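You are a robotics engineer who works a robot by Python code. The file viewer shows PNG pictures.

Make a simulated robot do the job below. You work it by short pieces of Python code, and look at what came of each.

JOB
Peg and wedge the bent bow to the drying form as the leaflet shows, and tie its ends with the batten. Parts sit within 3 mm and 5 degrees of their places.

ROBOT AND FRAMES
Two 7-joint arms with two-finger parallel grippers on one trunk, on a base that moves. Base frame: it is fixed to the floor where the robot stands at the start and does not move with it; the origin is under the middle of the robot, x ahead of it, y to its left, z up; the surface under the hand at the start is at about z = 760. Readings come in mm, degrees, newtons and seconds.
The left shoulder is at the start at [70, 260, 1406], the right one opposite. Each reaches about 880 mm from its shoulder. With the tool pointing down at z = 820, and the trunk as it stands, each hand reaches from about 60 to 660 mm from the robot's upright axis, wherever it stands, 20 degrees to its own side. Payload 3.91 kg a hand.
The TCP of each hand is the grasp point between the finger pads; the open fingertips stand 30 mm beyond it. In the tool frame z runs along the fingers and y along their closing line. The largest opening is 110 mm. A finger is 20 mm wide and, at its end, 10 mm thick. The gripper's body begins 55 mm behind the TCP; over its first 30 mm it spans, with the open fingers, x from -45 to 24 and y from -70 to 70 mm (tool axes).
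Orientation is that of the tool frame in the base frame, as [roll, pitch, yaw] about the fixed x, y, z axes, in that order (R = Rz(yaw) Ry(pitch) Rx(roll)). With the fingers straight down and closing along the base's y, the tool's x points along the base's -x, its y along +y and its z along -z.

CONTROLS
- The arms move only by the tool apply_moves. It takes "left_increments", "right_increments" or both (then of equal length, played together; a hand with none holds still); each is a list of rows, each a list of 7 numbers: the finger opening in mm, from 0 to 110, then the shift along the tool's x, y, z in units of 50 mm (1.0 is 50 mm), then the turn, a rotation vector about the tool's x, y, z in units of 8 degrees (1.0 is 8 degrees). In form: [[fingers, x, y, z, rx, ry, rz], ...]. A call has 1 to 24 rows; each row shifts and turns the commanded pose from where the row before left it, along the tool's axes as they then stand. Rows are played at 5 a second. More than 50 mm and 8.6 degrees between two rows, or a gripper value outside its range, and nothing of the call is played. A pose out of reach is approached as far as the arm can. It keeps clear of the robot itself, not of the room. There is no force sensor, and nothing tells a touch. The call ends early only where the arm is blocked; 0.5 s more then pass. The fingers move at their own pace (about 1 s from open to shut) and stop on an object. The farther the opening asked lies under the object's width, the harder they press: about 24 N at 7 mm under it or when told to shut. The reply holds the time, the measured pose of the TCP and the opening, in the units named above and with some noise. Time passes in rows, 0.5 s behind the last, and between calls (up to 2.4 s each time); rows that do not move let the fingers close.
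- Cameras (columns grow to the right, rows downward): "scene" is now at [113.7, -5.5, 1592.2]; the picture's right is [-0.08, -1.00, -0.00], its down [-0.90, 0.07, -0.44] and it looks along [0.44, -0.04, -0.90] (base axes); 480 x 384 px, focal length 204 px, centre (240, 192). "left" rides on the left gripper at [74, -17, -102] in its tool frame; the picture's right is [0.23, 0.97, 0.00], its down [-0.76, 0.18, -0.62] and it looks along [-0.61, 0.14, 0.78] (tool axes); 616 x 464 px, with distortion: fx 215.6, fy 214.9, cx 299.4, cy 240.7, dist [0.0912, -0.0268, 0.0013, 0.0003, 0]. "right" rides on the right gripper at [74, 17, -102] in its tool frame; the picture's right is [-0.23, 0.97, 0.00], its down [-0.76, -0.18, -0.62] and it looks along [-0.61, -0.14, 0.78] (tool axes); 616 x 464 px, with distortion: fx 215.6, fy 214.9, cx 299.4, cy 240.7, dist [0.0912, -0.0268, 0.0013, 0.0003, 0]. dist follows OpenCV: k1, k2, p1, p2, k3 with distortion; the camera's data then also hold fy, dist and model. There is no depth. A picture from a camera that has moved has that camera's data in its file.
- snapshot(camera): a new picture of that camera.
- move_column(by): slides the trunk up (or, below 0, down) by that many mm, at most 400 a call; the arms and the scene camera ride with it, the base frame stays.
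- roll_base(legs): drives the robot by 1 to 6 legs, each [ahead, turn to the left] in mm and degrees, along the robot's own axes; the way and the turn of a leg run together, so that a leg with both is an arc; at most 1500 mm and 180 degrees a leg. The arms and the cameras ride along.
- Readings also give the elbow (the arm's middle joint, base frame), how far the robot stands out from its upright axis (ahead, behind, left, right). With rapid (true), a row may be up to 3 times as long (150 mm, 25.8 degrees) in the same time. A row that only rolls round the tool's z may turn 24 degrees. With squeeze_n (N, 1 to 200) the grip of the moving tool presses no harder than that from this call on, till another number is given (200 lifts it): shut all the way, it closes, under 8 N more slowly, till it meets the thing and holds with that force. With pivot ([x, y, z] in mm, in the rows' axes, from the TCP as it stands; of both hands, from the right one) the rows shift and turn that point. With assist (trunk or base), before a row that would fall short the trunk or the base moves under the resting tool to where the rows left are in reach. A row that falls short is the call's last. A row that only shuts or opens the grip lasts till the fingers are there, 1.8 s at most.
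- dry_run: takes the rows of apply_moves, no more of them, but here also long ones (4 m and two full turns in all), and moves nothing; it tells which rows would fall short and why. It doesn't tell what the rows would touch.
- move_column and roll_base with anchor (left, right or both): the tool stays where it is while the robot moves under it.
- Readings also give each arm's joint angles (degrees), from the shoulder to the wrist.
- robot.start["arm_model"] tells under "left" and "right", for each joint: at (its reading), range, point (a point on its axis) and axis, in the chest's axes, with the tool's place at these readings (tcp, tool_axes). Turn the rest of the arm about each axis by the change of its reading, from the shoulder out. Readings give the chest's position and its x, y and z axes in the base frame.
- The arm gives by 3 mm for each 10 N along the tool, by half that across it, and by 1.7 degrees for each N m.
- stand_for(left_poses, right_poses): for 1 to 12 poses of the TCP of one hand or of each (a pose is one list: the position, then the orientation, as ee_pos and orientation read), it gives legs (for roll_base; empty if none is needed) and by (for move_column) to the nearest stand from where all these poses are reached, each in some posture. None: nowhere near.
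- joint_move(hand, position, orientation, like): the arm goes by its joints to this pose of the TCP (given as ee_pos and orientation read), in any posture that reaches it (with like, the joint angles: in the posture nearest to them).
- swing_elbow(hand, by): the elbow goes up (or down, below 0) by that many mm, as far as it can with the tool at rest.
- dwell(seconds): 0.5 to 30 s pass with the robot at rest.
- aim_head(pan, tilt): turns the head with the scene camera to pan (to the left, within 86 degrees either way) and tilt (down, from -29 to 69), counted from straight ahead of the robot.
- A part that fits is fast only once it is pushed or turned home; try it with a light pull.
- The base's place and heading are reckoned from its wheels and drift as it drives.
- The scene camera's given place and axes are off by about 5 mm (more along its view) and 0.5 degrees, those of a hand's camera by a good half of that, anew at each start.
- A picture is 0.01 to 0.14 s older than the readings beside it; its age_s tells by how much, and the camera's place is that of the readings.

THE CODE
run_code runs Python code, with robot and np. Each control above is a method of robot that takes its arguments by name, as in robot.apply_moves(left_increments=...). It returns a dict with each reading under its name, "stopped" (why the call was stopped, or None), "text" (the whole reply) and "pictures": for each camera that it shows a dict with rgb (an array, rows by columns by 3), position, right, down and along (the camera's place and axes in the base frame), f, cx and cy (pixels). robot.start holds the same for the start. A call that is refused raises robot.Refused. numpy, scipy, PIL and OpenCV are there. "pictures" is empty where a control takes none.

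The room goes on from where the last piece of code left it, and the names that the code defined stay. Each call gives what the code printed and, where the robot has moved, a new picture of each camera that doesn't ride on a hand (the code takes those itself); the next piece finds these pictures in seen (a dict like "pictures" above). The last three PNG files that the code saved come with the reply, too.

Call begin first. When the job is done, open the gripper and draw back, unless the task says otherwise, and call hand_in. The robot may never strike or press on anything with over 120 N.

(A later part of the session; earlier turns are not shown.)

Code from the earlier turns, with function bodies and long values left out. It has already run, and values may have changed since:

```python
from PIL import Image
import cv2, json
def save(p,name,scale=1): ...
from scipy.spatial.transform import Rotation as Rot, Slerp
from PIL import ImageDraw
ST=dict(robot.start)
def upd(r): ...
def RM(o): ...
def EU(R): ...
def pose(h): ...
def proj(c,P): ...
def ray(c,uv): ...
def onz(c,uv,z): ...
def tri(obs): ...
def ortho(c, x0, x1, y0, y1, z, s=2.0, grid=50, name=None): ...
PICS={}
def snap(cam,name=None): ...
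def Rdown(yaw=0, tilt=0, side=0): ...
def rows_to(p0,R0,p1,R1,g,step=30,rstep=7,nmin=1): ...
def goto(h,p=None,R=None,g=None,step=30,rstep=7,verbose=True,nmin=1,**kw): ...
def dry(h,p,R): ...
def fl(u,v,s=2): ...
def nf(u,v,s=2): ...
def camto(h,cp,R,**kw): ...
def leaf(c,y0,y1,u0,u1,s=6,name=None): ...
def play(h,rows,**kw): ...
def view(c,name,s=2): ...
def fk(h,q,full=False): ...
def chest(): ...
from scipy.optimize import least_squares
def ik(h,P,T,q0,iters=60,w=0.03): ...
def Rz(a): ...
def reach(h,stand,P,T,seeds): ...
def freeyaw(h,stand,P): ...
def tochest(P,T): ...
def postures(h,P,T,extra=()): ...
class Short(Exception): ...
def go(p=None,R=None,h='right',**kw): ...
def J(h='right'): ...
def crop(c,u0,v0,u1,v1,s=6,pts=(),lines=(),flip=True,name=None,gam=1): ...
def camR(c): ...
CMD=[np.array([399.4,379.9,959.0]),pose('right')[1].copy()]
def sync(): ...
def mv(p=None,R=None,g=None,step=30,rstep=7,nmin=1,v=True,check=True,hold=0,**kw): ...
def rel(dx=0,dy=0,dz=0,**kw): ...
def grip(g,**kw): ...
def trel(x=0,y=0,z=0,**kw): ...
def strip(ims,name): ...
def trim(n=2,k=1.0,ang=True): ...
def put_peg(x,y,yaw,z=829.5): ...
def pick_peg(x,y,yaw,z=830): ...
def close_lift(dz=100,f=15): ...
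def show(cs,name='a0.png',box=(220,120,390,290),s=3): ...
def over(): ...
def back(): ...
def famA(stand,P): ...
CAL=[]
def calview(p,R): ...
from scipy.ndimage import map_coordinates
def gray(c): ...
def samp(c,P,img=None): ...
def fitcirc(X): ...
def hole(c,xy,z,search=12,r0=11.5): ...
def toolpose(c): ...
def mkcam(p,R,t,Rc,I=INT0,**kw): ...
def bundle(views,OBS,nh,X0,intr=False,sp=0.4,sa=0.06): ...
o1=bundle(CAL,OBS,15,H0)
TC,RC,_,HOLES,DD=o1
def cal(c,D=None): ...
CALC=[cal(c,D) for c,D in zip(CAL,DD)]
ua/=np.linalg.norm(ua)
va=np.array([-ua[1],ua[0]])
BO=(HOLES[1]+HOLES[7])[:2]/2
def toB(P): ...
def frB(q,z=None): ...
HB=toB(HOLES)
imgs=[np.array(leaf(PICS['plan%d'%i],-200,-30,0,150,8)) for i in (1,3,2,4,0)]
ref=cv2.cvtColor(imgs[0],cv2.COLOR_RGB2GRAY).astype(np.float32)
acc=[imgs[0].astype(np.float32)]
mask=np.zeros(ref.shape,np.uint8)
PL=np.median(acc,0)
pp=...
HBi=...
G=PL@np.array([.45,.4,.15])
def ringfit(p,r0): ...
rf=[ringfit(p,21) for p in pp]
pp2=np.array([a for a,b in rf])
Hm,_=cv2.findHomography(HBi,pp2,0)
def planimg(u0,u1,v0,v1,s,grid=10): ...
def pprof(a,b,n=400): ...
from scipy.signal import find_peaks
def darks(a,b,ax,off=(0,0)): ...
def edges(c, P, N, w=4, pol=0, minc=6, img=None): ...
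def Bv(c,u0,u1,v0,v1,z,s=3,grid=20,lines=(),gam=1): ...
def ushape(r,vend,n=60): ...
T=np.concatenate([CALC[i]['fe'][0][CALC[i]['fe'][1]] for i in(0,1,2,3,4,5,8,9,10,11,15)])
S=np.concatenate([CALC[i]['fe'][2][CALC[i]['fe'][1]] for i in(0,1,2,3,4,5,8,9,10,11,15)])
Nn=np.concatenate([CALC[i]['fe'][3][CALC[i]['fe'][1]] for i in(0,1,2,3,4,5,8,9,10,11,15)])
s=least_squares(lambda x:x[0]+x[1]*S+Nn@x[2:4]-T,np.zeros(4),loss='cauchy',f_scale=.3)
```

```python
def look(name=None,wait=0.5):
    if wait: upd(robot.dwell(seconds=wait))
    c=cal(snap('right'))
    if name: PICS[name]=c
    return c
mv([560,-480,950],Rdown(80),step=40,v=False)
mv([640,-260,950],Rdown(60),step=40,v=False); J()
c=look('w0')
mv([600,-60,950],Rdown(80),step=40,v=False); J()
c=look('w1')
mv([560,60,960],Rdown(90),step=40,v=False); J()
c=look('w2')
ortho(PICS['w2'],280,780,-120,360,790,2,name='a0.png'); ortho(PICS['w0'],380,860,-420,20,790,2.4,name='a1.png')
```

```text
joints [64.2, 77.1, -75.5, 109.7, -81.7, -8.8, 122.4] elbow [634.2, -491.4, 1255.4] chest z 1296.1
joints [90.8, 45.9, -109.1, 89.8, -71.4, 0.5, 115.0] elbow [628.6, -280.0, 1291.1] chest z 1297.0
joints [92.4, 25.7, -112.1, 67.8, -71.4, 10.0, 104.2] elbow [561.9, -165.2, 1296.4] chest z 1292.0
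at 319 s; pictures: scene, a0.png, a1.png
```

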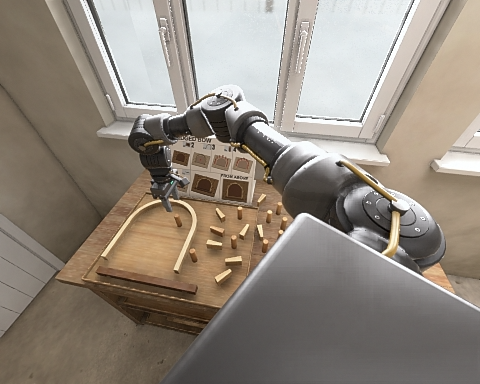

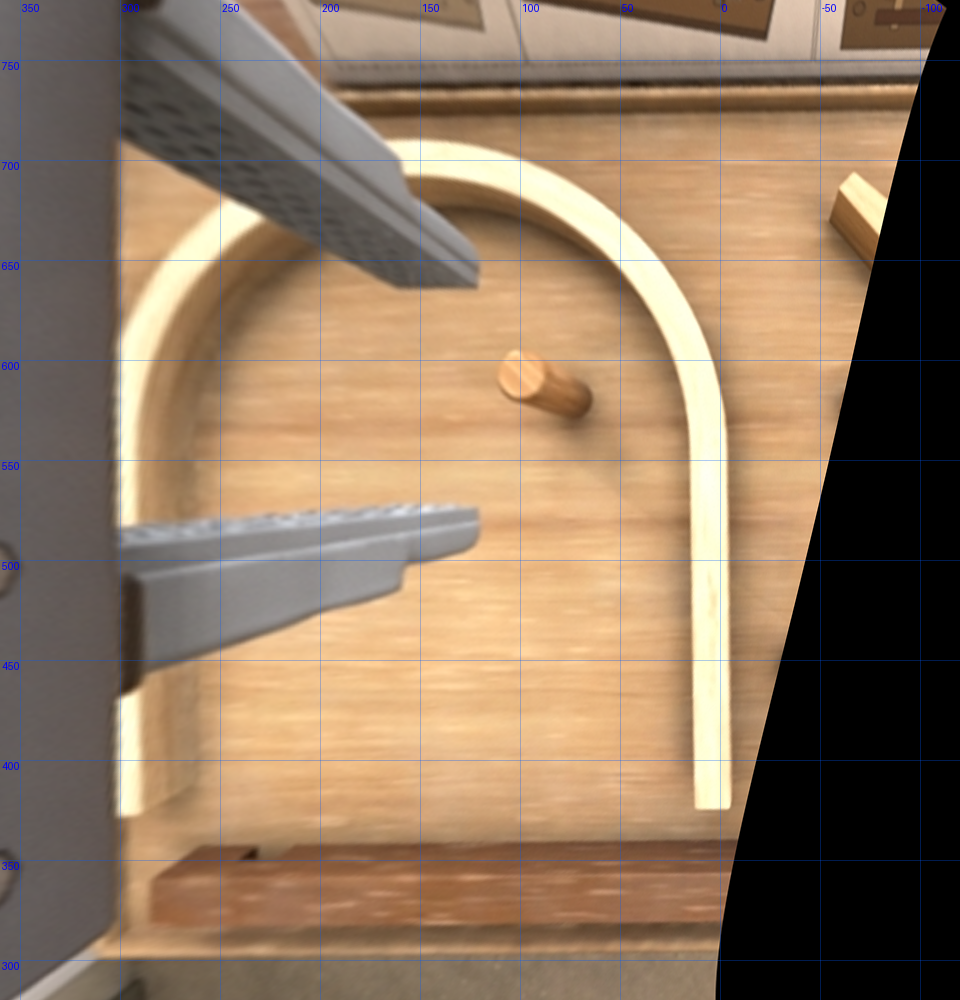

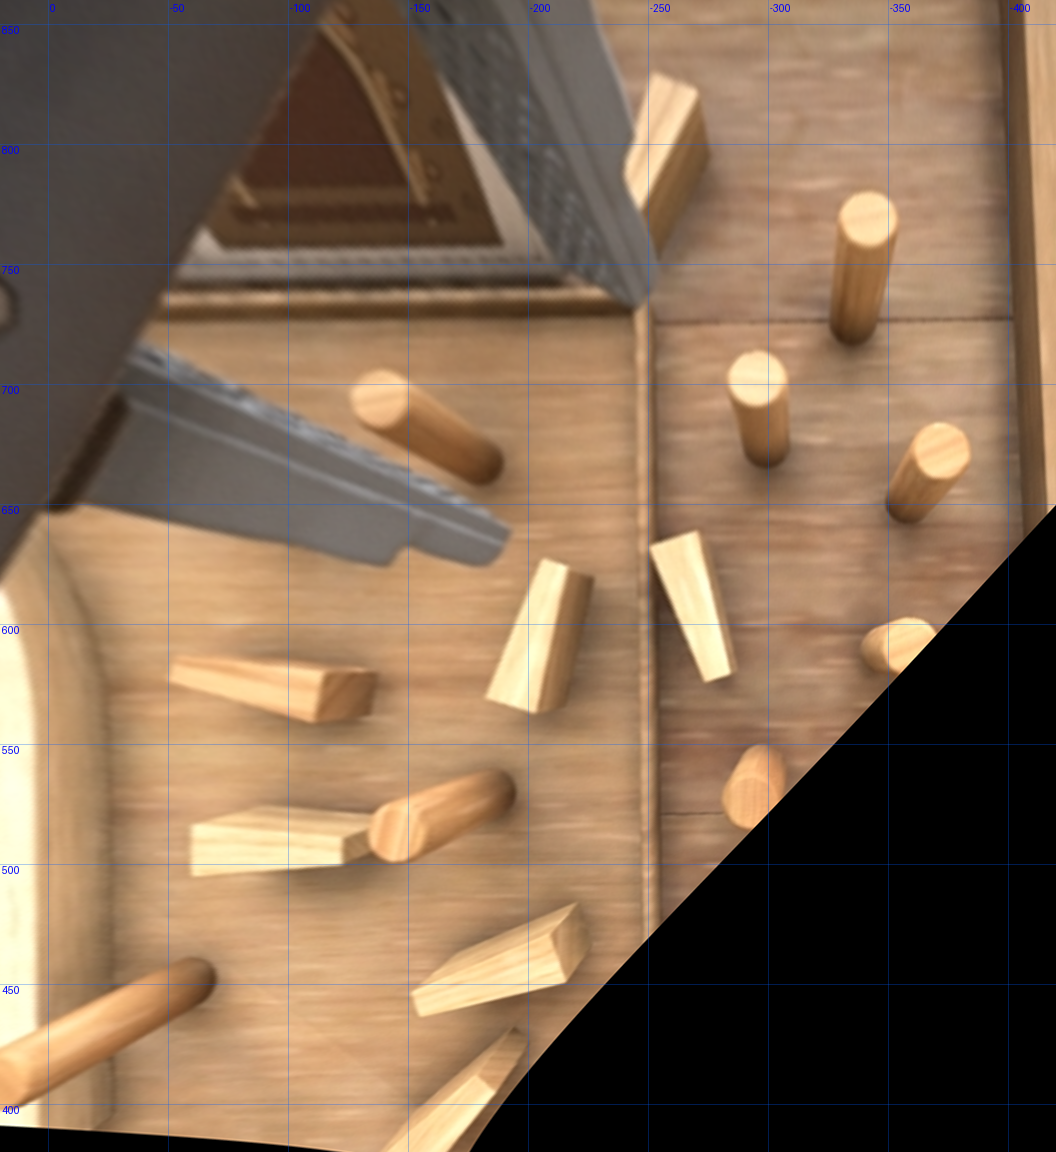

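```python
mv([470,110,1000],Rdown(60),step=40,v=False); J(); c=look('w3')
mv([470,60,980],Rdown(150),step=40,v=False); J(); c=look('w4')
def bowpts(x,which,n=40,vend=-170):
    # x: cx,cy,angle of apex,rin,rout,z
    r=x[3] if which=='in' else x[4]; sg=-1 if which=='in' else 1
    a=np.linspace(0,np.pi,n); vs=np.arange(vend,0,10.)
    q=np.vstack([np.c_[r*np.cos(a),r*np.sin(a)],np.c_[np.full(len(vs),r),vs],np.c_[np.full(len(vs),-r),vs]])
    nn=np.vstack([np.c_[np.cos(a),np.sin(a)],np.tile([1,0],(len(vs),1)),np.tile([-1,0],(len(vs),1))])*sg
    th=np.radians(x[2]); v=np.array([np.cos(th),np.sin(th)]); u=np.array([v[1],-v[0]]); M=np.array([u,v])
    return np.c_[x[:2]+q@M,np.full(len(q),x[5])],np.c_[nn@M,np.zeros(len(q))]
def endpts(x):
    th=np.radians(x[2]); v=np.array([np.cos(th),np.sin(th)]); u=np.array([v[1],-v[0]]); M=np.array([u,v]); rm=(x[3]+x[4])/2
    q=np.array([(s*(rm+d),-x[6]) for s in(-1,1) for d in(-5,-2.5,0,2.5,5)])
    return np.c_[x[:2]+q@M,np.full(len(q),x[5])],np.tile(np.r_[-v,0],(len(q),1))
def bowmodel(x):
    A=[bowpts(x,'in'),bowpts(x,'out'),endpts(x)]; return np.vstack([a[0] for a in A]),np.vstack([a[1] for a in A])
def blue(c):
    if 'blue' not in c: c['blue']=c['rgb'].astype(np.float32)@np.array([.1,.45,.45],np.float32)
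    return c['blue']
def fitmodel(model,x0,cams,ws=(8,4,2,1.5),free=None,pol=-1,minc=4,chan=blue,verbose=True,prior=None):
    x=np.array(x0,float); free=np.arange(len(x)) if free is None else np.array(free)
    for w in ws:
        P,N=model(x); data=[]
        for c in cams:
            t,ok,b=edges(c,P,N,w,pol,minc,chan(c))
            if 'mask' in c:
                uv=np.clip(proj(c,P).round().astype(int),0,[615,463]); ok&=~c['mask'][uv[:,1],uv[:,0]]
            Q=P+t[:,None]*N; data.append((c,ok,Q-c['position']))
        def f(y):
            z=x.copy(); z[free]=y; P,N=model(z); r=[]
            for c,ok,D in data:
                s=(P[ok,2]-c['position'][2])/D[ok,2]; Q=c['position']+D[ok]*s[:,None]; r.append(((Q-P[ok])*N[ok]).sum(1))
            if prior is not None: r.append(prior(z))
            return np.concatenate(r)
        s=least_squares(f,x[free],loss='cauchy',f_scale=max(.25,w/8)); x[free]=s.x
    if verbose: print('fit',x,'n',len(s.fun),'med',round(float(np.median(abs(s.fun))),2))
    return x
xb=fitmodel(bowmodel,[555,148,0,135,153,795,176],[PICS[k] for k in('w1','w2','w3','w4')])
def overlay(c,polys,name=None,s=2,box=(0,0,616,300)):
    return crop(c,*box,s,lines=[proj(c,p) for p in polys],name=name)
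def bowpoly(x,dz=0):
    th=np.radians(x[2]); v=np.array([np.cos(th),np.sin(th)]); u=np.array([v[1],-v[0]]); M=np.array([u,v])
    q=np.vstack([ushape(x[3],-x[6]),ushape(x[4],-x[6])[::-1],[(-x[3],-x[6])]])
    q=np.vstack([np.linspace(q[i],q[i+1],max(2,int(np.linalg.norm(q[i+1]-q[i])/10))) for i in range(len(q)-1)])
    return np.c_[x[:2]+q@M,np.full(len(q),x[5]+dz)]
for i,k in enumerate(('w3','w4')): overlay(PICS[k],[bowpoly(xb),bowpoly(xb,-30)],'a%d.png'%i)
```

```text
joints [96.6, 14.8, -113.1, 69.2, -72.3, 13.3, 146.5] elbow [507.1, -114.0, 1329.5] chest z 1298.1
joints [102.2, 20.2, -125.3, 87.1, -59.4, 12.8, 67.6] elbow [536.1, -144.3, 1353.5] chest z 1294.1
fit [552.55 149.26   0.71 135.   152.69 796.3  175.34] n 430 med 0.16
at 325 s; pictures: scene, a0.png, a1.png
```

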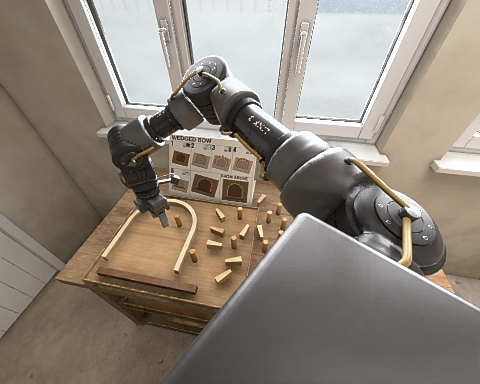

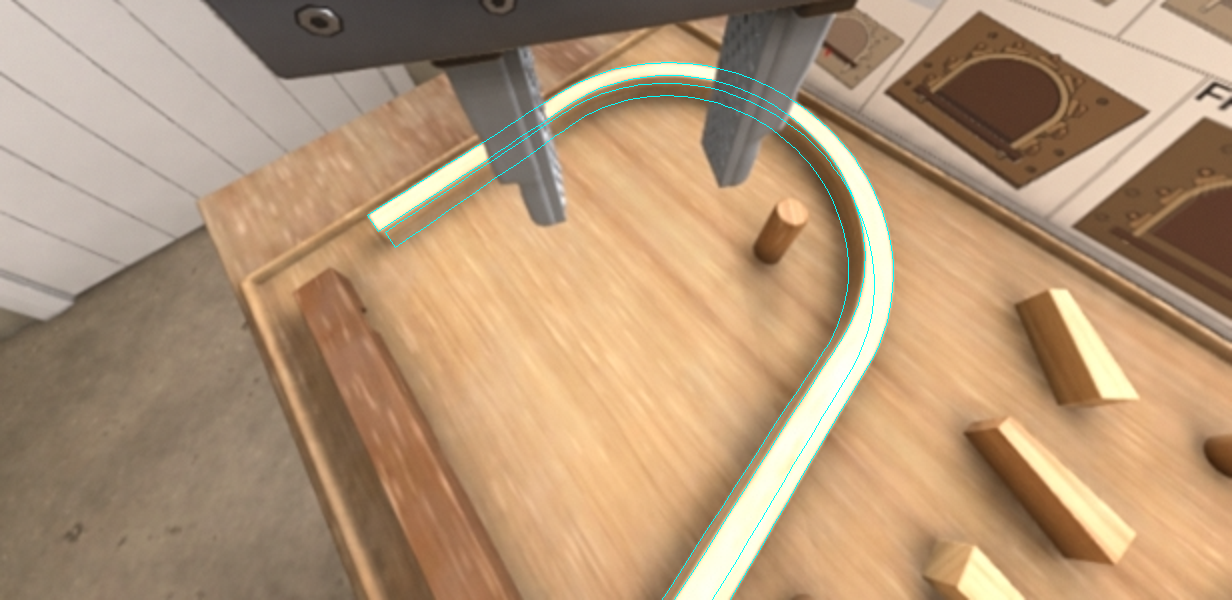

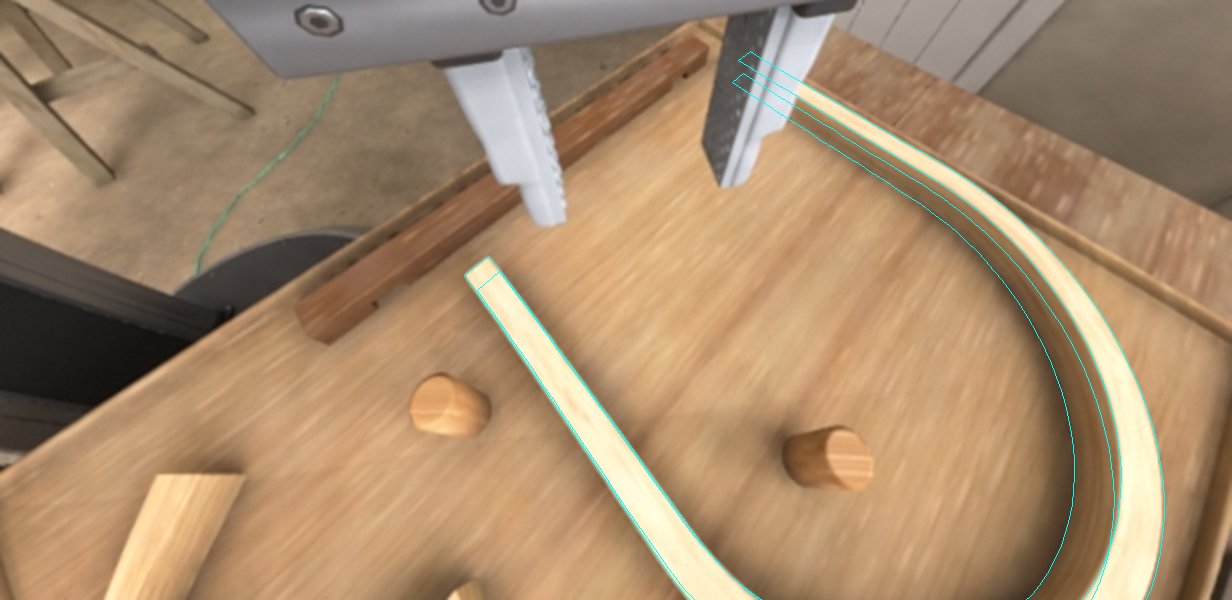

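```python
PHI=48; a=np.radians(xb[2]-PHI); GP=np.r_[xb[:2]+143.9*np.array([np.cos(a),np.sin(a)]),799]; GY=90+xb[2]-PHI
print(GP,GY)
mv([560,40,950],Rdown(70),step=40,v=False,g=45)
r=upd(robot.move_column(by=-40,anchor='right')); sync(); J()
mv([GP[0],GP[1],880],Rdown(GY),hold=1); J()
mv([GP[0],GP[1],850],Rdown(GY),hold=1); trim()
mv([GP[0],GP[1],836],Rdown(GY),hold=1); J()
c=look('g0'); xb2=fitmodel(bowmodel,xb,[c],ws=(3,1.5),free=[0,1])
overlay(c,[bowpoly(xb)],'a0.png')
print(dry('right',GP,Rdown(GY)))
```

```text
[650.15  43.52 799.  ] 42.70901338442563
joints [97.1, 29.4, -115.0, 76.8, -70.4, 11.0, 129.1] elbow [574.8, -183.8, 1288.9] chest z 1257.5
at [651.5  43.8 879.7] err [ 1.35  0.28 -0.3 ] ang [-0.23 -0.49 -0.11] w 45.5
joints [86.6, 25.3, -116.5, 46.5, -67.0, 16.0, 133.7] elbow [557.8, -163.4, 1222.1] chest z 1257.4
at [651.1  43.2 849.6] err [ 0.95 -0.32 -0.4 ] ang [-0.16 -0.56 -0.11] w 45.5
at [649.2  43.9 835.1] err [-0.95  0.38 -0.9 ] ang [ 0.22  0.2  -0.01] w 45.5
joints [81.4, 22.8, -117.1, 39.6, -63.2, 17.5, 131.4] elbow [544.0, -155.1, 1191.9] chest z 1257.4
fit [552.18 151.52   0.71 135.   152.69 796.3  175.34] n 46 med 0.19
every row is in reach
at 332 s; pictures: scene, a0.png
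```

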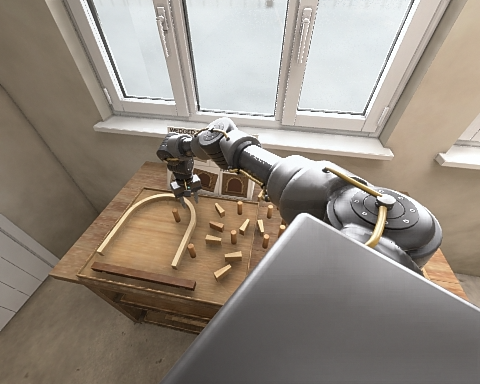

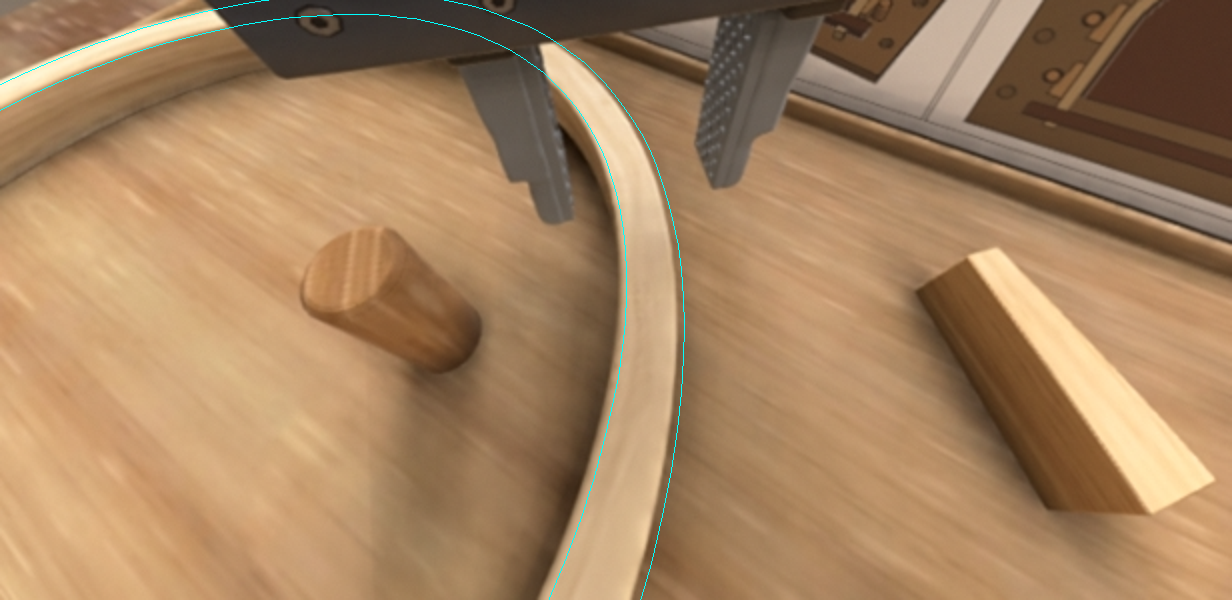

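```python
xb2=fitmodel(bowmodel,xb,[c],ws=(4,2.5,1.5),free=[0,1,5],minc=3)
xb2=fitmodel(bowmodel,xb,[c],ws=(4,2.5,1.5),free=[0,1],minc=3)
GP=np.r_[xb2[:2]+143.9*np.array([np.cos(a),np.sin(a)]),799]
mv([GP[0],GP[1],815],Rdown(GY),step=10,hold=1)
mv(GP,Rdown(GY),step=8,hold=1); J()
c=look('g1'); xb3=fitmodel(bowmodel,xb2,[c],ws=(3,1.5),free=[0,1],minc=3)
p,R=c['tool']; print('centre in tool',R.T@(np.r_[xb3[:2],796.3]-p))
overlay(c,[bowpoly(xb3)],'a0.png')
```

```text
fit [551.32 151.22   0.71 135.   152.69 796.77 175.34] n 46 med 0.16
fit [552.23 151.55   0.71 135.   152.69 796.3  175.34] n 46 med 0.18
at [649.9  45.9 815.7] err [0.07 0.09 0.7 ] ang [ 0.29  0.13 -0.11] w 45.5
at [648.8  45.5 799.8] err [-1.03 -0.31  0.8 ] ang [ 0.22  0.2  -0.01] w 45.5
joints [76.9, 17.6, -122.5, 29.2, -58.7, 23.9, 130.4] elbow [517.7, -140.9, 1158.4] chest z 1256.8
fit [555.42 152.62   0.71 135.   152.69 796.3  175.34] n 29 med 0.2
centre in tool [ -3.46 141.94   4.21]
at 335 s; pictures: scene, a0.png
```

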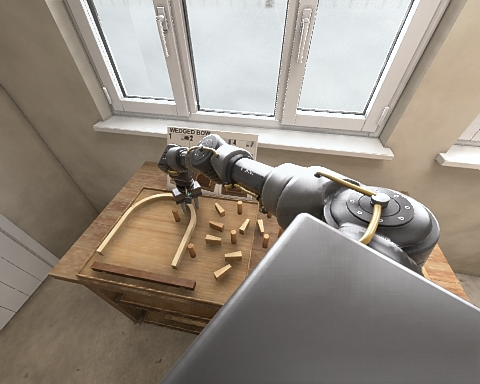

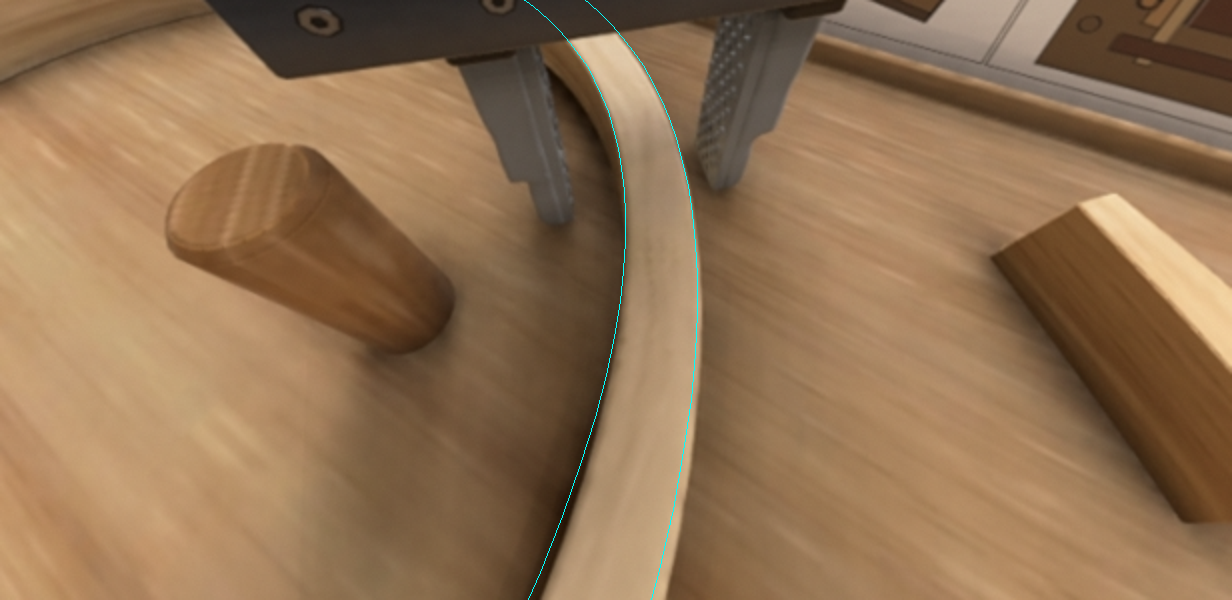

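```python
def logc(c):
    if 'logc' not in c: c['logc']=100*np.log(c['rgb'].astype(np.float32)@np.array([.2,.45,.35],np.float32)+8)
    return c['logc']
def bowlocal(ri=135,ro=152.8,L=175,ds=3):
    P=[];N=[]
    for r,sg in((ri,-1),(ro,1)):
        a=np.linspace(0,np.pi,int(np.pi*r/ds)); vs=np.arange(-L+3,0,ds)
        P+= [np.c_[r*np.cos(a),r*np.sin(a)],np.c_[np.full(len(vs),r),vs],np.c_[np.full(len(vs),-r),vs]]
        N+= [sg*np.c_[np.cos(a),np.sin(a)],np.tile([sg,0],(len(vs),1)),np.tile([-sg,0],(len(vs),1))]
    us=np.array([s*(144+d) for s in(-1,1) for d in np.arange(-6,6.1,1.5)]); P.append(np.c_[us,np.full(len(us),-L)]); N.append(np.tile([0,-1],(len(us),1)))
    P=np.vstack(P);N=np.vstack(N); return np.c_[P,np.zeros(len(P))],np.c_[N,np.zeros(len(N))]
BP,BN=bowlocal()
def bowR(x): return Rot.from_euler('xy',x[4:6],degrees=True).as_matrix()@Rz(x[2]-90)
def bow6(x): # cx,cy,apex dir,z,tilt about x,tilt about y
    R=bowR(x); return np.array([x[0],x[1],x[3]])+BP@R.T,BN@R.T
def handmask(w):
    # image mask of the gripper at opening w
    c=mkcam(np.zeros(3),np.eye(3),TC,RC); M=np.zeros((464,616),np.uint8)
    for s in(-1,1):
        for (z0,z1,t) in((-60,14,20),(14,31,12)):
            P=np.array([(x,s*(w/2+y),z) for x in(-11.5,11.5) for y in(-1.5,t) for z in(z0,z1)])
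            cv2.fillConvexPoly(M,cv2.convexHull(proj(c,P).round().astype(np.int32)),1)
    poly=np.array([fl(u,v) for u,v in[(150,280),(280,418),(1005,305),(1100,170),(1232,0),(1232,-5),(-5,-5),(0,90)]])
    cv2.fillPoly(M,[poly.round().astype(np.int32)],1)
    return M>0
def look(name=None,wait=0.5):
    if wait: upd(robot.dwell(seconds=wait))
    c=cal(snap('right')); c['mask']=handmask(ST['right_gripper_width'])
    if name: PICS[name]=c
    return c
for k in('g0','g1'): PICS[k]['mask']=handmask(45.5)
def dots(c,P,name=None,s=2,box=(0,0,616,300),gam=1):
    I=crop(c,*box,s,flip=False,gam=gam); d=ImageDraw.Draw(I)
    for u,v in proj(c,P):
        x,y=(u-box[0]+.5)*s,(v-box[1]+.5)*s
        if 0<=x<I.width and 0<=y<I.height: d.ellipse([x-.8,y-.8,x+.8,y+.8],fill=(0,255,255))
    I=I.rotate(180)
    if name:I.save(name)
    return I
x6=np.array([552.3,151,0.71,796.3,0,0])
for k in('g0','g1'):
    y=fitmodel(bow6,x6,[PICS[k]],ws=(4,2.5,1.5),free=[0,1,3],minc=3,chan=logc); p,R=PICS[k]['tool']; print(k,p,'centre in tool',R.T@(y[[0,1,3]]-p))
I=dots(PICS['g1'],bow6(y)[0],'a0.png')
Image.fromarray((PICS['g1']['rgb']*np.where(PICS['g1']['mask'],.5,1)[...,None]).astype(np.uint8)[::-1,::-1]).save('a1.png')
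```

```text
code52:28: RuntimeWarning: invalid value encountered in cast
  uv=np.clip(proj(c,P).round().astype(int),0,[615,463]); ok&=~c['mask'][uv[:,1],uv[:,0]]
fit [551.46 151.34   0.71 796.57   0.     0.  ] n 162 med 0.13
g0 [648.45  43.47 835.89] centre in tool [ -1.55 144.87  40.  ]
fit [552.05 150.54   0.71 798.     0.     0.  ] n 119 med 0.15
g1 [649.11  45.9  799.83] centre in tool [  0.43 142.71   2.51]
at 335 s; pictures: a0.png, a1.png
```

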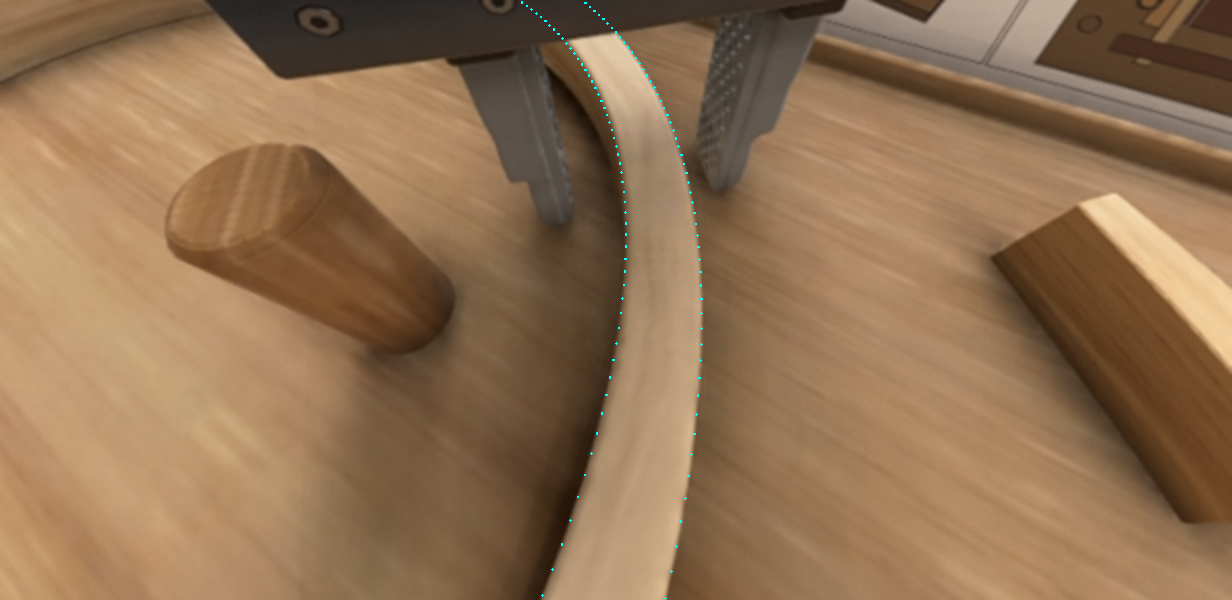

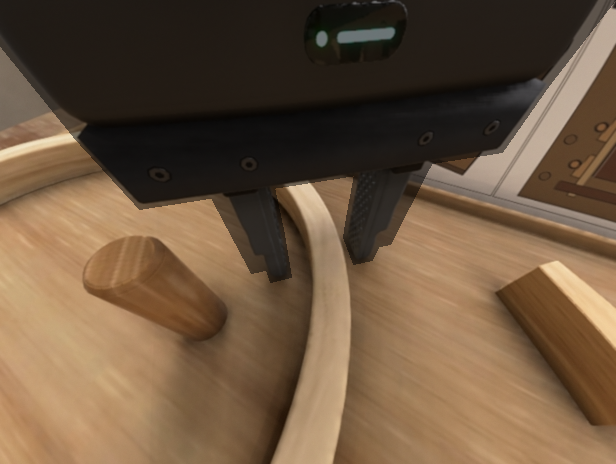

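```python
import warnings; warnings.filterwarnings('ignore')
trel(y=-1,hold=1)
grip(24); grip(0,squeeze_n=200)
c=look('g2'); y2=fitmodel(bow6,y,[c],ws=(3,1.5),free=[0,1,3],minc=3,chan=logc); p,R=c['tool']; print(p,'centre in tool',R.T@(y2[[0,1,3]]-p))
rel(dz=20,step=5,hold=2)
c=look('g3')
dots(PICS['g2'],bow6(y2)[0],'a0.png'); y3=y2+[0,0,0,20,0,0]; dots(c,bow6(y3)[0],'a1.png')
```

```text
at [649.2  45.2 799.3] err [-1.31  0.12  0.3 ] ang [ 0.29  0.13 -0.11] w 45.5
grip 24.3
grip 18.4
fit [551.66 150.26   0.71 797.01   0.     0.  ] n 81 med 0.08
[649.99  44.83 797.37] centre in tool [  0.57 144.16   0.66]
at [650.3  44.8 818.6] err [-0.21 -0.28 -0.4 ] ang [-0.06  0.21 -0.11] w 18.3
at 339 s; pictures: scene, a0.png, a1.png
```

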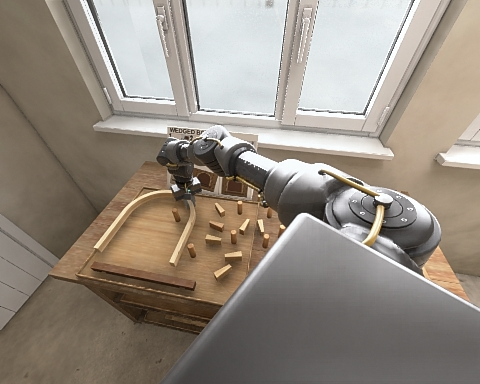

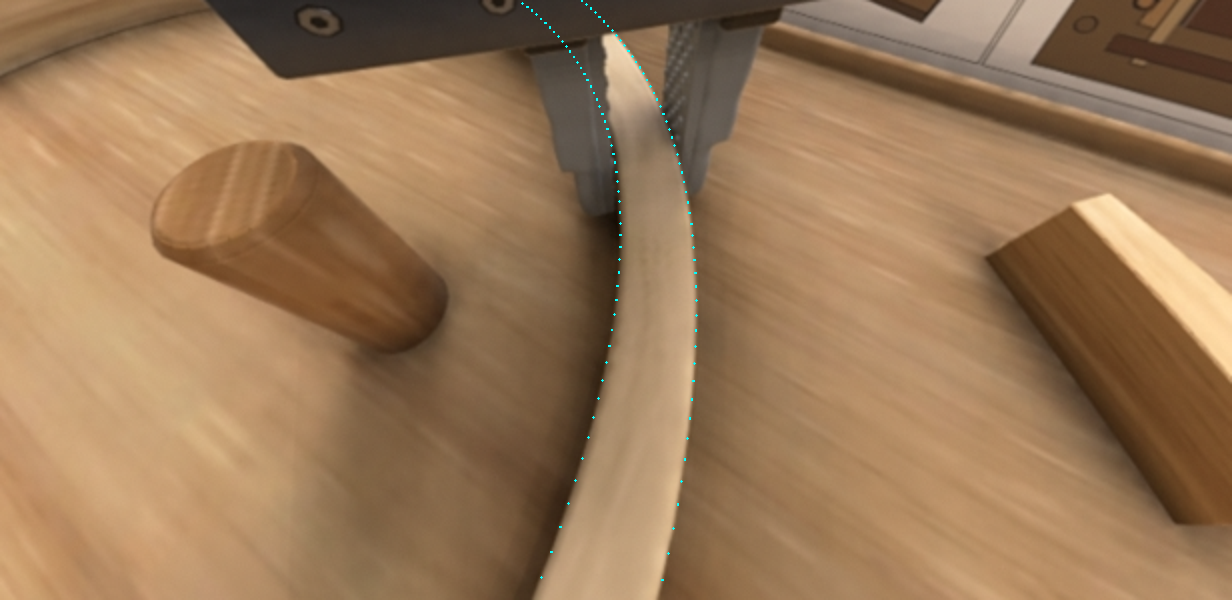

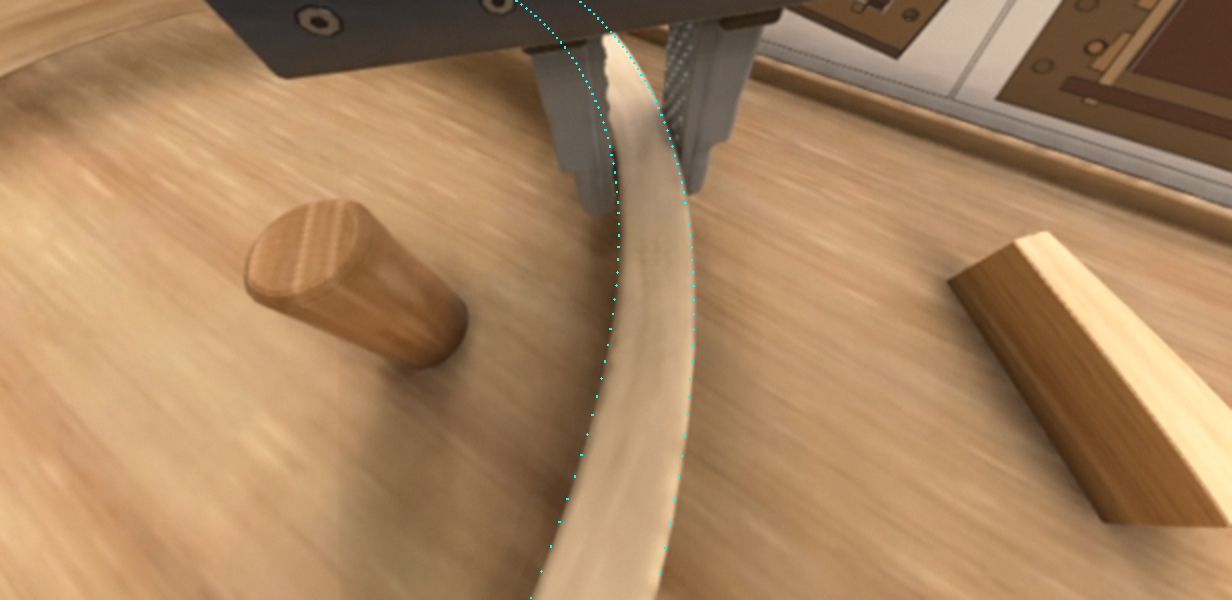

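```python
rel(dz=90,step=15,hold=1); J()
c=look('g4')
# bow frame in tool frame
p2,R2=PICS['g2']['tool']; BT=R2.T@(y2[[0,1,3]]-p2); BRt=R2.T@bowR(y2)
def tool_for_bow(cx,cy,ang,ztop):
    R=Rz(ang-90)@BRt.T; return np.array([cx,cy,ztop])-R@BT,R
VANG=np.degrees(np.arctan2(va[1],va[0]))
cen=frB([0,45])[0]
way=[(560,60,-5),(590,-120,-30),(620,-330,-55),(650,-520,-75),(cen[0],cen[1],VANG)]
rows=[];p,R=CMD
for w in way:
    p1,R1=tool_for_bow(*w,905); rows+=rows_to(p,R,p1,R1,0,45,8); p,R=p1,R1; print(p1,EU(R1))
print(len(rows),robot.dry_run(right_increments=rows[:24])['text'])
```

```text
at [651.3  42.7 908.8] err [ 0.79 -2.38 -0.2 ] ang [0.23 0.49 0.19] w 18.3
joints [89.1, 26.8, -113.5, 48.1, -71.0, 15.6, 132.3] elbow [562.8, -169.6, 1237.0] chest z 1256.7
[647.35 -54.69 905.36] [ 179.88    0.04 -142.93]
[ 620.7  -260.86  905.36] [ 179.88    0.04 -167.93]
[ 588.29 -470.64  905.36] [179.88   0.04 167.07]
[ 572.1  -641.31  905.36] [179.88   0.04 147.07]
[ 569.77 -772.45  905.36] [179.88   0.04 134.8 ]
20 right hand would fall short: row 9, 10, 12, 15, 16, 17, 18, 19, 20 (row 9: joint 5, 7 at its end (1 is at the shoulder); short by 42.0 mm and 5.0 degrees; another posture of the arm reaches the last pose; with assist the robot looks for a place from which the rows are in reach)
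at 341 s; pictures: scene
```

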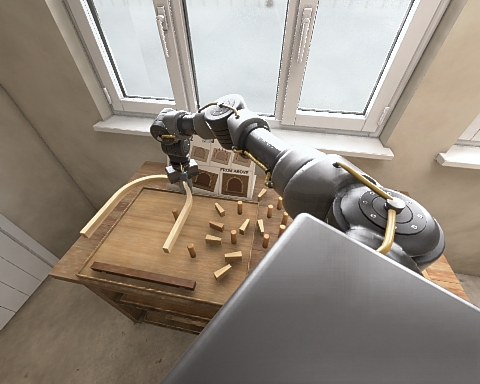

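```python
def swivel(P,T,q0,n=14,ds=7):
    Pc,Tc=tochest(P,T); out=[]
    def solve(q):
        for it in range(30):
            p,t,pts,ax=fk('right',q,True); e=np.r_[(Pc-p)/200,Rot.from_matrix(Tc@t.T).as_rotvec()]
            Jm=np.vstack([np.cross(ax,p-pts).T/200,ax.T]); dq=Jm.T@np.linalg.solve(Jm@Jm.T+1e-4*np.eye(6),e); m=np.abs(dq).max()
            q=q+np.degrees(dq*min(1,.3/max(m,1e-9)))
            if m<1e-4:break
        return q,Jm,pts
    q,Jm,pts=solve(np.array(q0,float)); cp,cR=chest()
    for sg in(-1,1):
        qq,JJ=q.copy(),Jm; nv=np.linalg.svd(JJ)[2][-1]; nv=nv*np.sign(nv[4])*sg; L=[]
        for i in range(n):
            n2=np.linalg.svd(JJ)[2][-1]; nv=n2*np.sign(n2@nv); qq,JJ,pp_=solve(qq+nv*ds*1.5); L.append((qq.copy(),cp+cR@pp_[3]))
        out=L[::-1]+[(q,cp+cR@pts[3])] if sg<0 else out+L
    return out
p1,R1=tool_for_bow(cen[0],cen[1],VANG,822)
for q,e in swivel(p1,R1,[60,125,-120,100,-35,5,165],8): print(q.round(),e.round())
```

```text
[ 110.  145. -112.   80.  -77.  -14.  132.] [ 343. -762. 1145.]
[ 105.  144. -116.   81.  -71.  -10.  135.] [ 349. -767. 1167.]
[ 101.  142. -121.   83.  -65.   -5.  138.] [ 358. -770. 1189.]
[  96.  140. -125.   84.  -59.   -2.  142.] [ 369. -770. 1210.]
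[  92.  137. -129.   85.  -52.    2.  145.] [ 381. -768. 1230.]
[  87.  135. -132.   86.  -46.    5.  149.] [ 396. -764. 1248.]
[  83.  132. -136.   87.  -39.    7.  153.] [ 412. -758. 1265.]
[  78.  129. -139.   88.  -32.    9.  157.] [ 428. -750. 1279.]
[  74.  126. -142.   89.  -24.   10.  161.] [ 446. -740. 1291.]
[  70.  123. -145.   89.  -17.   12.  165.] [ 464. -729. 1299.]
[  65.  119. -148.   90.  -10.   12.  169.] [ 483. -716. 1305.]
[  61.  116. -151.   90.   -2.   13.  173.] [ 501. -702. 1308.]
[  56.  112. -153.   90.    5.   13.  178.] [ 518. -688. 1307.]
[  51.  109. -155.   90.   12.   12.  182.] [ 535. -673. 1304.]
[  46.  105. -156.   89.   19.   11.  186.] [ 550. -657. 1297.]
[  40.  102. -156.   89.   26.   10.  189.] [ 563. -643. 1289.]
[  33.   99. -154.   88.   32.    9.  192.] [ 573. -631. 1280.]
at 341 s; pictures: none, as the robot has not moved
```

```python
for w in [(560,60,-3),(580,-120,-10),(610,-330,-20),(640,-520,-40)]:
    p1,R1=tool_for_bow(*w,905); mv(p1,R1,step=25,rstep=4,v=False); J()
```

```text
joints [87.9, 44.9, -107.9, 75.7, -70.7, 3.6, 143.2] elbow [623.5, -276.3, 1245.5] chest z 1266.5
joints [85.3, 74.0, -104.6, 103.5, -71.5, -5.1, 147.6] elbow [641.0, -462.4, 1248.6] chest z 1266.5
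joints [83.0, 105.5, -105.2, 109.4, -68.9, -4.8, 131.6] elbow [557.6, -653.1, 1257.3] chest z 1257.9
joints [85.0, 125.8, -113.5, 94.7, -62.7, 1.2, 117.0] elbow [455.2, -737.2, 1276.7] chest z 1272.9
at 350 s; pictures: scene
```

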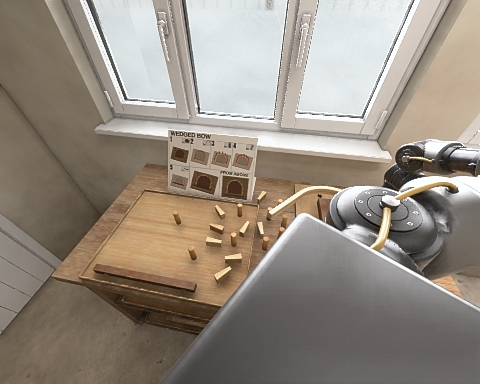

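```python
for w in [(660,-610,-65),(cen[0],cen[1],VANG)]:
    p1,R1=tool_for_bow(*w,905); mv(p1,R1,step=25,rstep=4,v=False); J()
p1,R1=tool_for_bow(cen[0],cen[1],VANG,880); mv(p1,R1,step=12,hold=2)
p1,R1=tool_for_bow(cen[0],cen[1],VANG,868); mv(p1,R1,step=8,hold=2); J()
c=look('h0'); view(c,'a0.png')
print(dry('right',*tool_for_bow(cen[0],cen[1],VANG,820)))
```

```text
joints [88.1, 135.7, -114.0, 89.5, -64.9, 2.0, 127.5] elbow [394.4, -764.8, 1270.7] chest z 1271.6
joints [88.4, 141.2, -113.8, 90.0, -65.5, 1.5, 144.7] elbow [359.6, -776.8, 1267.3] chest z 1271.3
at [ 571.7 -772.8  876.9] err [ 1.93 -0.35 -3.46] ang [0.15 0.46 0.3 ] w 18.3
at [ 571.9 -772.9  865.4] err [ 2.13 -0.45 -2.96] ang [0.08 0.39 0.3 ] w 18.3
joints [93.2, 140.1, -119.7, 86.2, -62.6, -0.4, 142.5] elbow [364.1, -772.7, 1241.6] chest z 1271.6
every row is in reach
at 357 s; pictures: scene, a0.png
```

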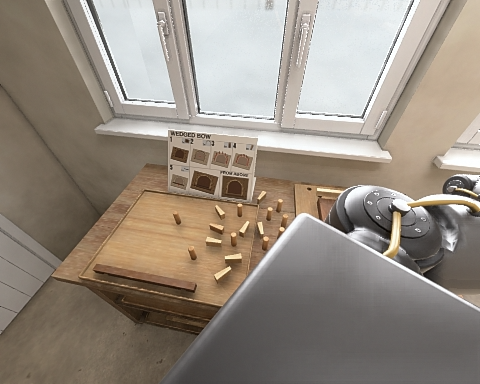

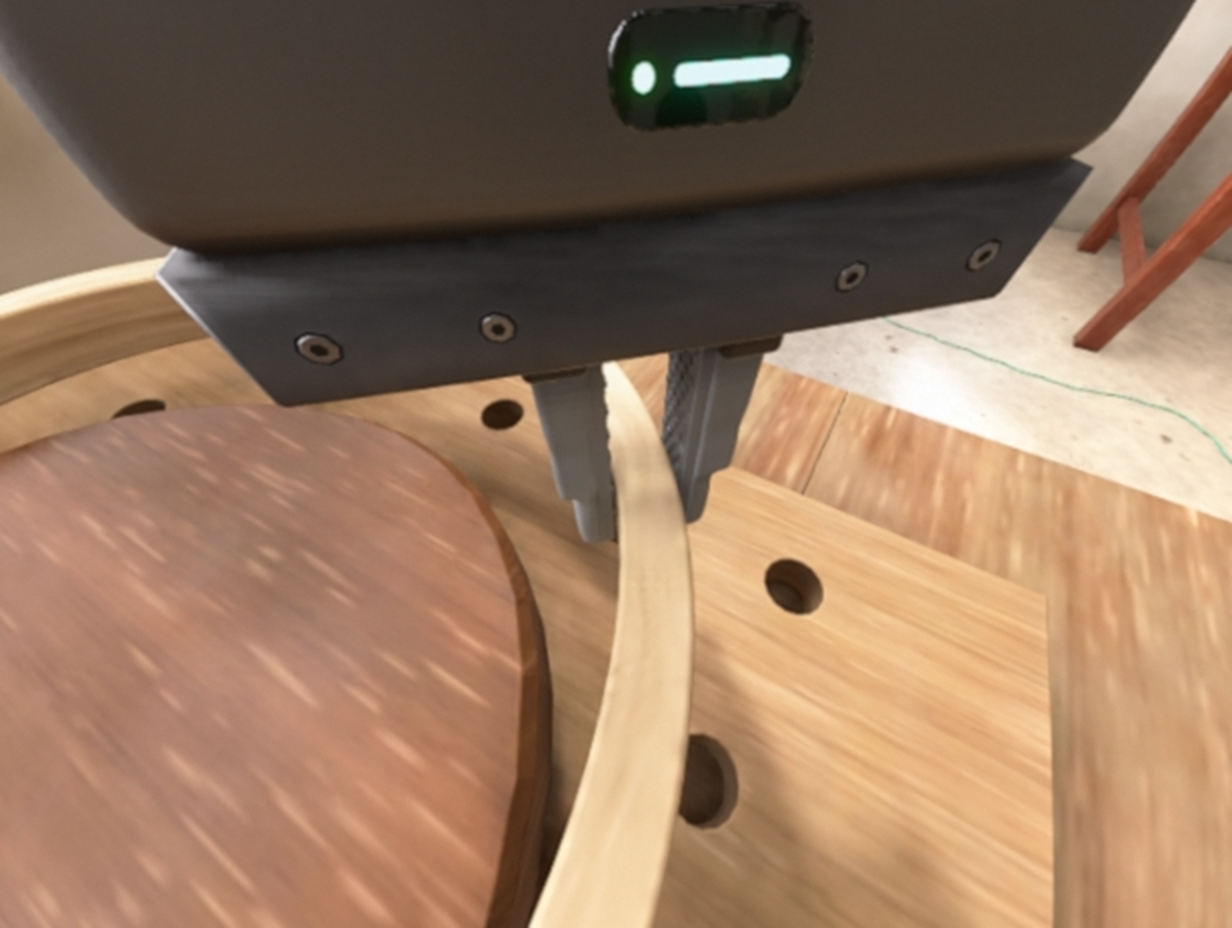

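```python
def holecheck(c,verbose=True):
    out=[]
    for j,h in enumerate(HOLES):
        uv=proj(c,h)[0]
        if not(10<uv[0]<606 and 10<uv[1]<454) or c['mask'][int(uv[1]),int(uv[0])]: continue
        o=hole(c,h,h[2],search=4)
        if o and o[2]<0.45 and 10.3<o[1]<12.2:
            out.append((j,o[0]-h[:2]))
            if verbose: print(' hole',j,'seen-known',o[0]-h[:2],'r %.2f res %.2f'%(o[1],o[2]))
    return out
def bow_in_hand(c):
    p,R=c['tool']; Rb=R@BRt; cen_=p+R@BT
    ang=np.degrees(np.arctan2(Rb[1,1],Rb[0,1])); t=Rot.from_matrix(Rb@Rz(ang-90).T).as_euler('xyz',degrees=True)
    return np.array([cen_[0],cen_[1],ang,cen_[2],t[0],t[1]])
def rep(x): print('  bow in board frame',toB(x[:2])[0],'dang %.2f'%(x[2]-VANG),'z %.1f'%x[3],'tilt',x[4:6])
trim(); p1,R1=tool_for_bow(cen[0],cen[1],VANG,866); mv(p1,R1,hold=2)
c=look('h1'); holecheck(c); x=bow_in_hand(c); rep(x)
pr=lambda z:np.r_[(z[2]-x[2])/0.5,(z[4:6]-x[4:6])/1]*0.3
xf=fitmodel(bow6,x,[c],ws=(3,2,1.5),minc=3,chan=logc,prior=pr); rep(xf)
dots(c,bow6(xf)[0],'a0.png',box=(0,0,616,360))
```

```text
at [ 570.7 -772.4  865.9] err [ 0.93  0.05 -0.46] ang [ 0.01  0.04 -0.1 ] w 18.3
 hole 4 seen-known [-0.19  0.45] r 11.01 res 0.08
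 hole 12 seen-known [0.54 0.28] r 11.16 res 0.07
  bow in board frame [-0.44 45.42] dang -0.16 z 865.5 tilt [-0.06  0.09]
fit [ 673.53 -672.67  -87.43  862.2    -0.82   -0.42] n 86 med 0.19
  bow in board frame [-1.75 47.29] dang -0.17 z 862.2 tilt [-0.82 -0.42]
at 358 s; pictures: scene, a0.png
```

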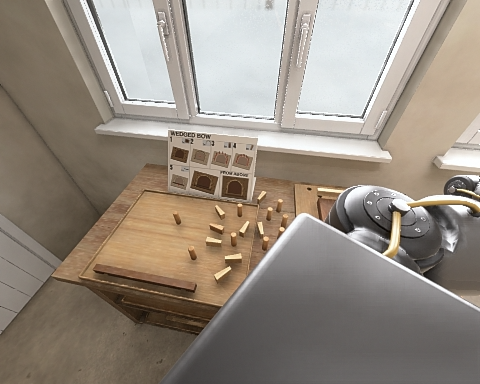

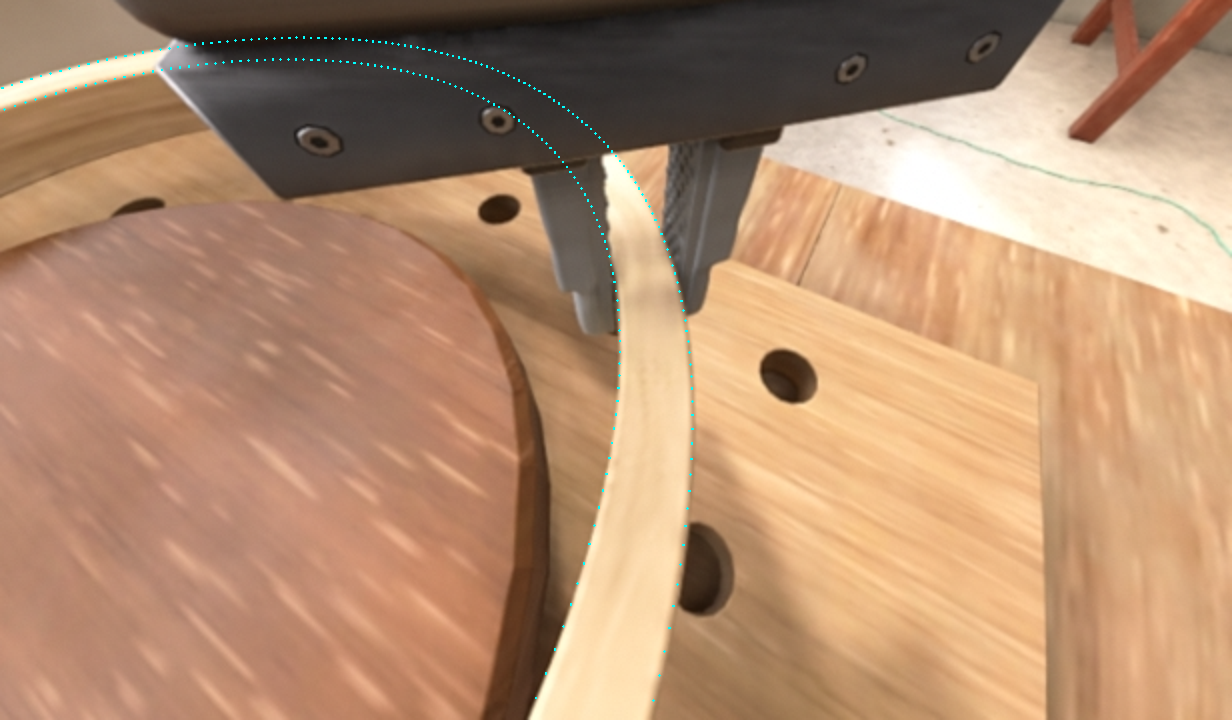

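```python
def inhand_edges(c):
    x=bow_in_hand(c); P,N=bow6(x); t,ok,b=edges(c,P,N,3,-1,3,logc(c))
    uv=np.clip(np.nan_to_num(proj(c,P)).round().astype(int),0,[615,463]); ok&=~c['mask'][uv[:,1],uv[:,0]]
    return np.where(ok,t,np.nan)
E={k:inhand_edges(PICS[k]) for k in('g2','g3','g4','h1')}
angs=np.degrees(np.arctan2(BP[:,1],BP[:,0])); inner=np.linalg.norm(BP[:,:2],axis=1)<140
for lo,hi in[(0,10),(10,20),(20,30),(30,38),(100,110),(110,120),(120,130),(130,145),(145,160)]:
    for nm,m in(('in ',inner),('out',~inner)):
        s=m&(angs>=lo)&(angs<hi)&(BP[:,1]>0); print(lo,hi,nm,[round(float(np.nanmedian(E[k][s])),2) for k in E])
strip([crop(PICS[k],500,230,616,350,4) for k in('g2','g4','h1')],'a0.png')
```

```text
0 10 in  [-0.01, 0.1, -0.63, 0.65]
0 10 out [-0.14, -0.38, -0.52, -1.31]
10 20 in  [-0.12, -0.06, -0.99, 0.44]
10 20 out [-0.05, -0.29, -0.42, -1.19]
20 30 in  [-0.24, -0.3, -1.3, 0.21]
20 30 out [-0.06, -0.32, -0.32, -1.45]
30 38 in  [0.09, -0.45, -1.39, 0.24]
30 38 out [0.05, -0.11, -0.1, -1.43]
100 110 in  [nan, nan, nan, nan]
100 110 out [nan, nan, nan, nan]
110 120 in  [nan, nan, nan, nan]
110 120 out [nan, nan, nan, nan]
120 130 in  [nan, nan, nan, nan]
120 130 out [nan, nan, nan, nan]
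130 145 in  [0.72, 0.34, 0.33, 1.79]
130 145 out [nan, nan, nan, nan]
145 160 in  [1.51, 1.32, 0.97, 1.86]
145 160 out [-0.73, -0.19, -0.17, -0.81]
at 358 s; pictures: a0.png
```

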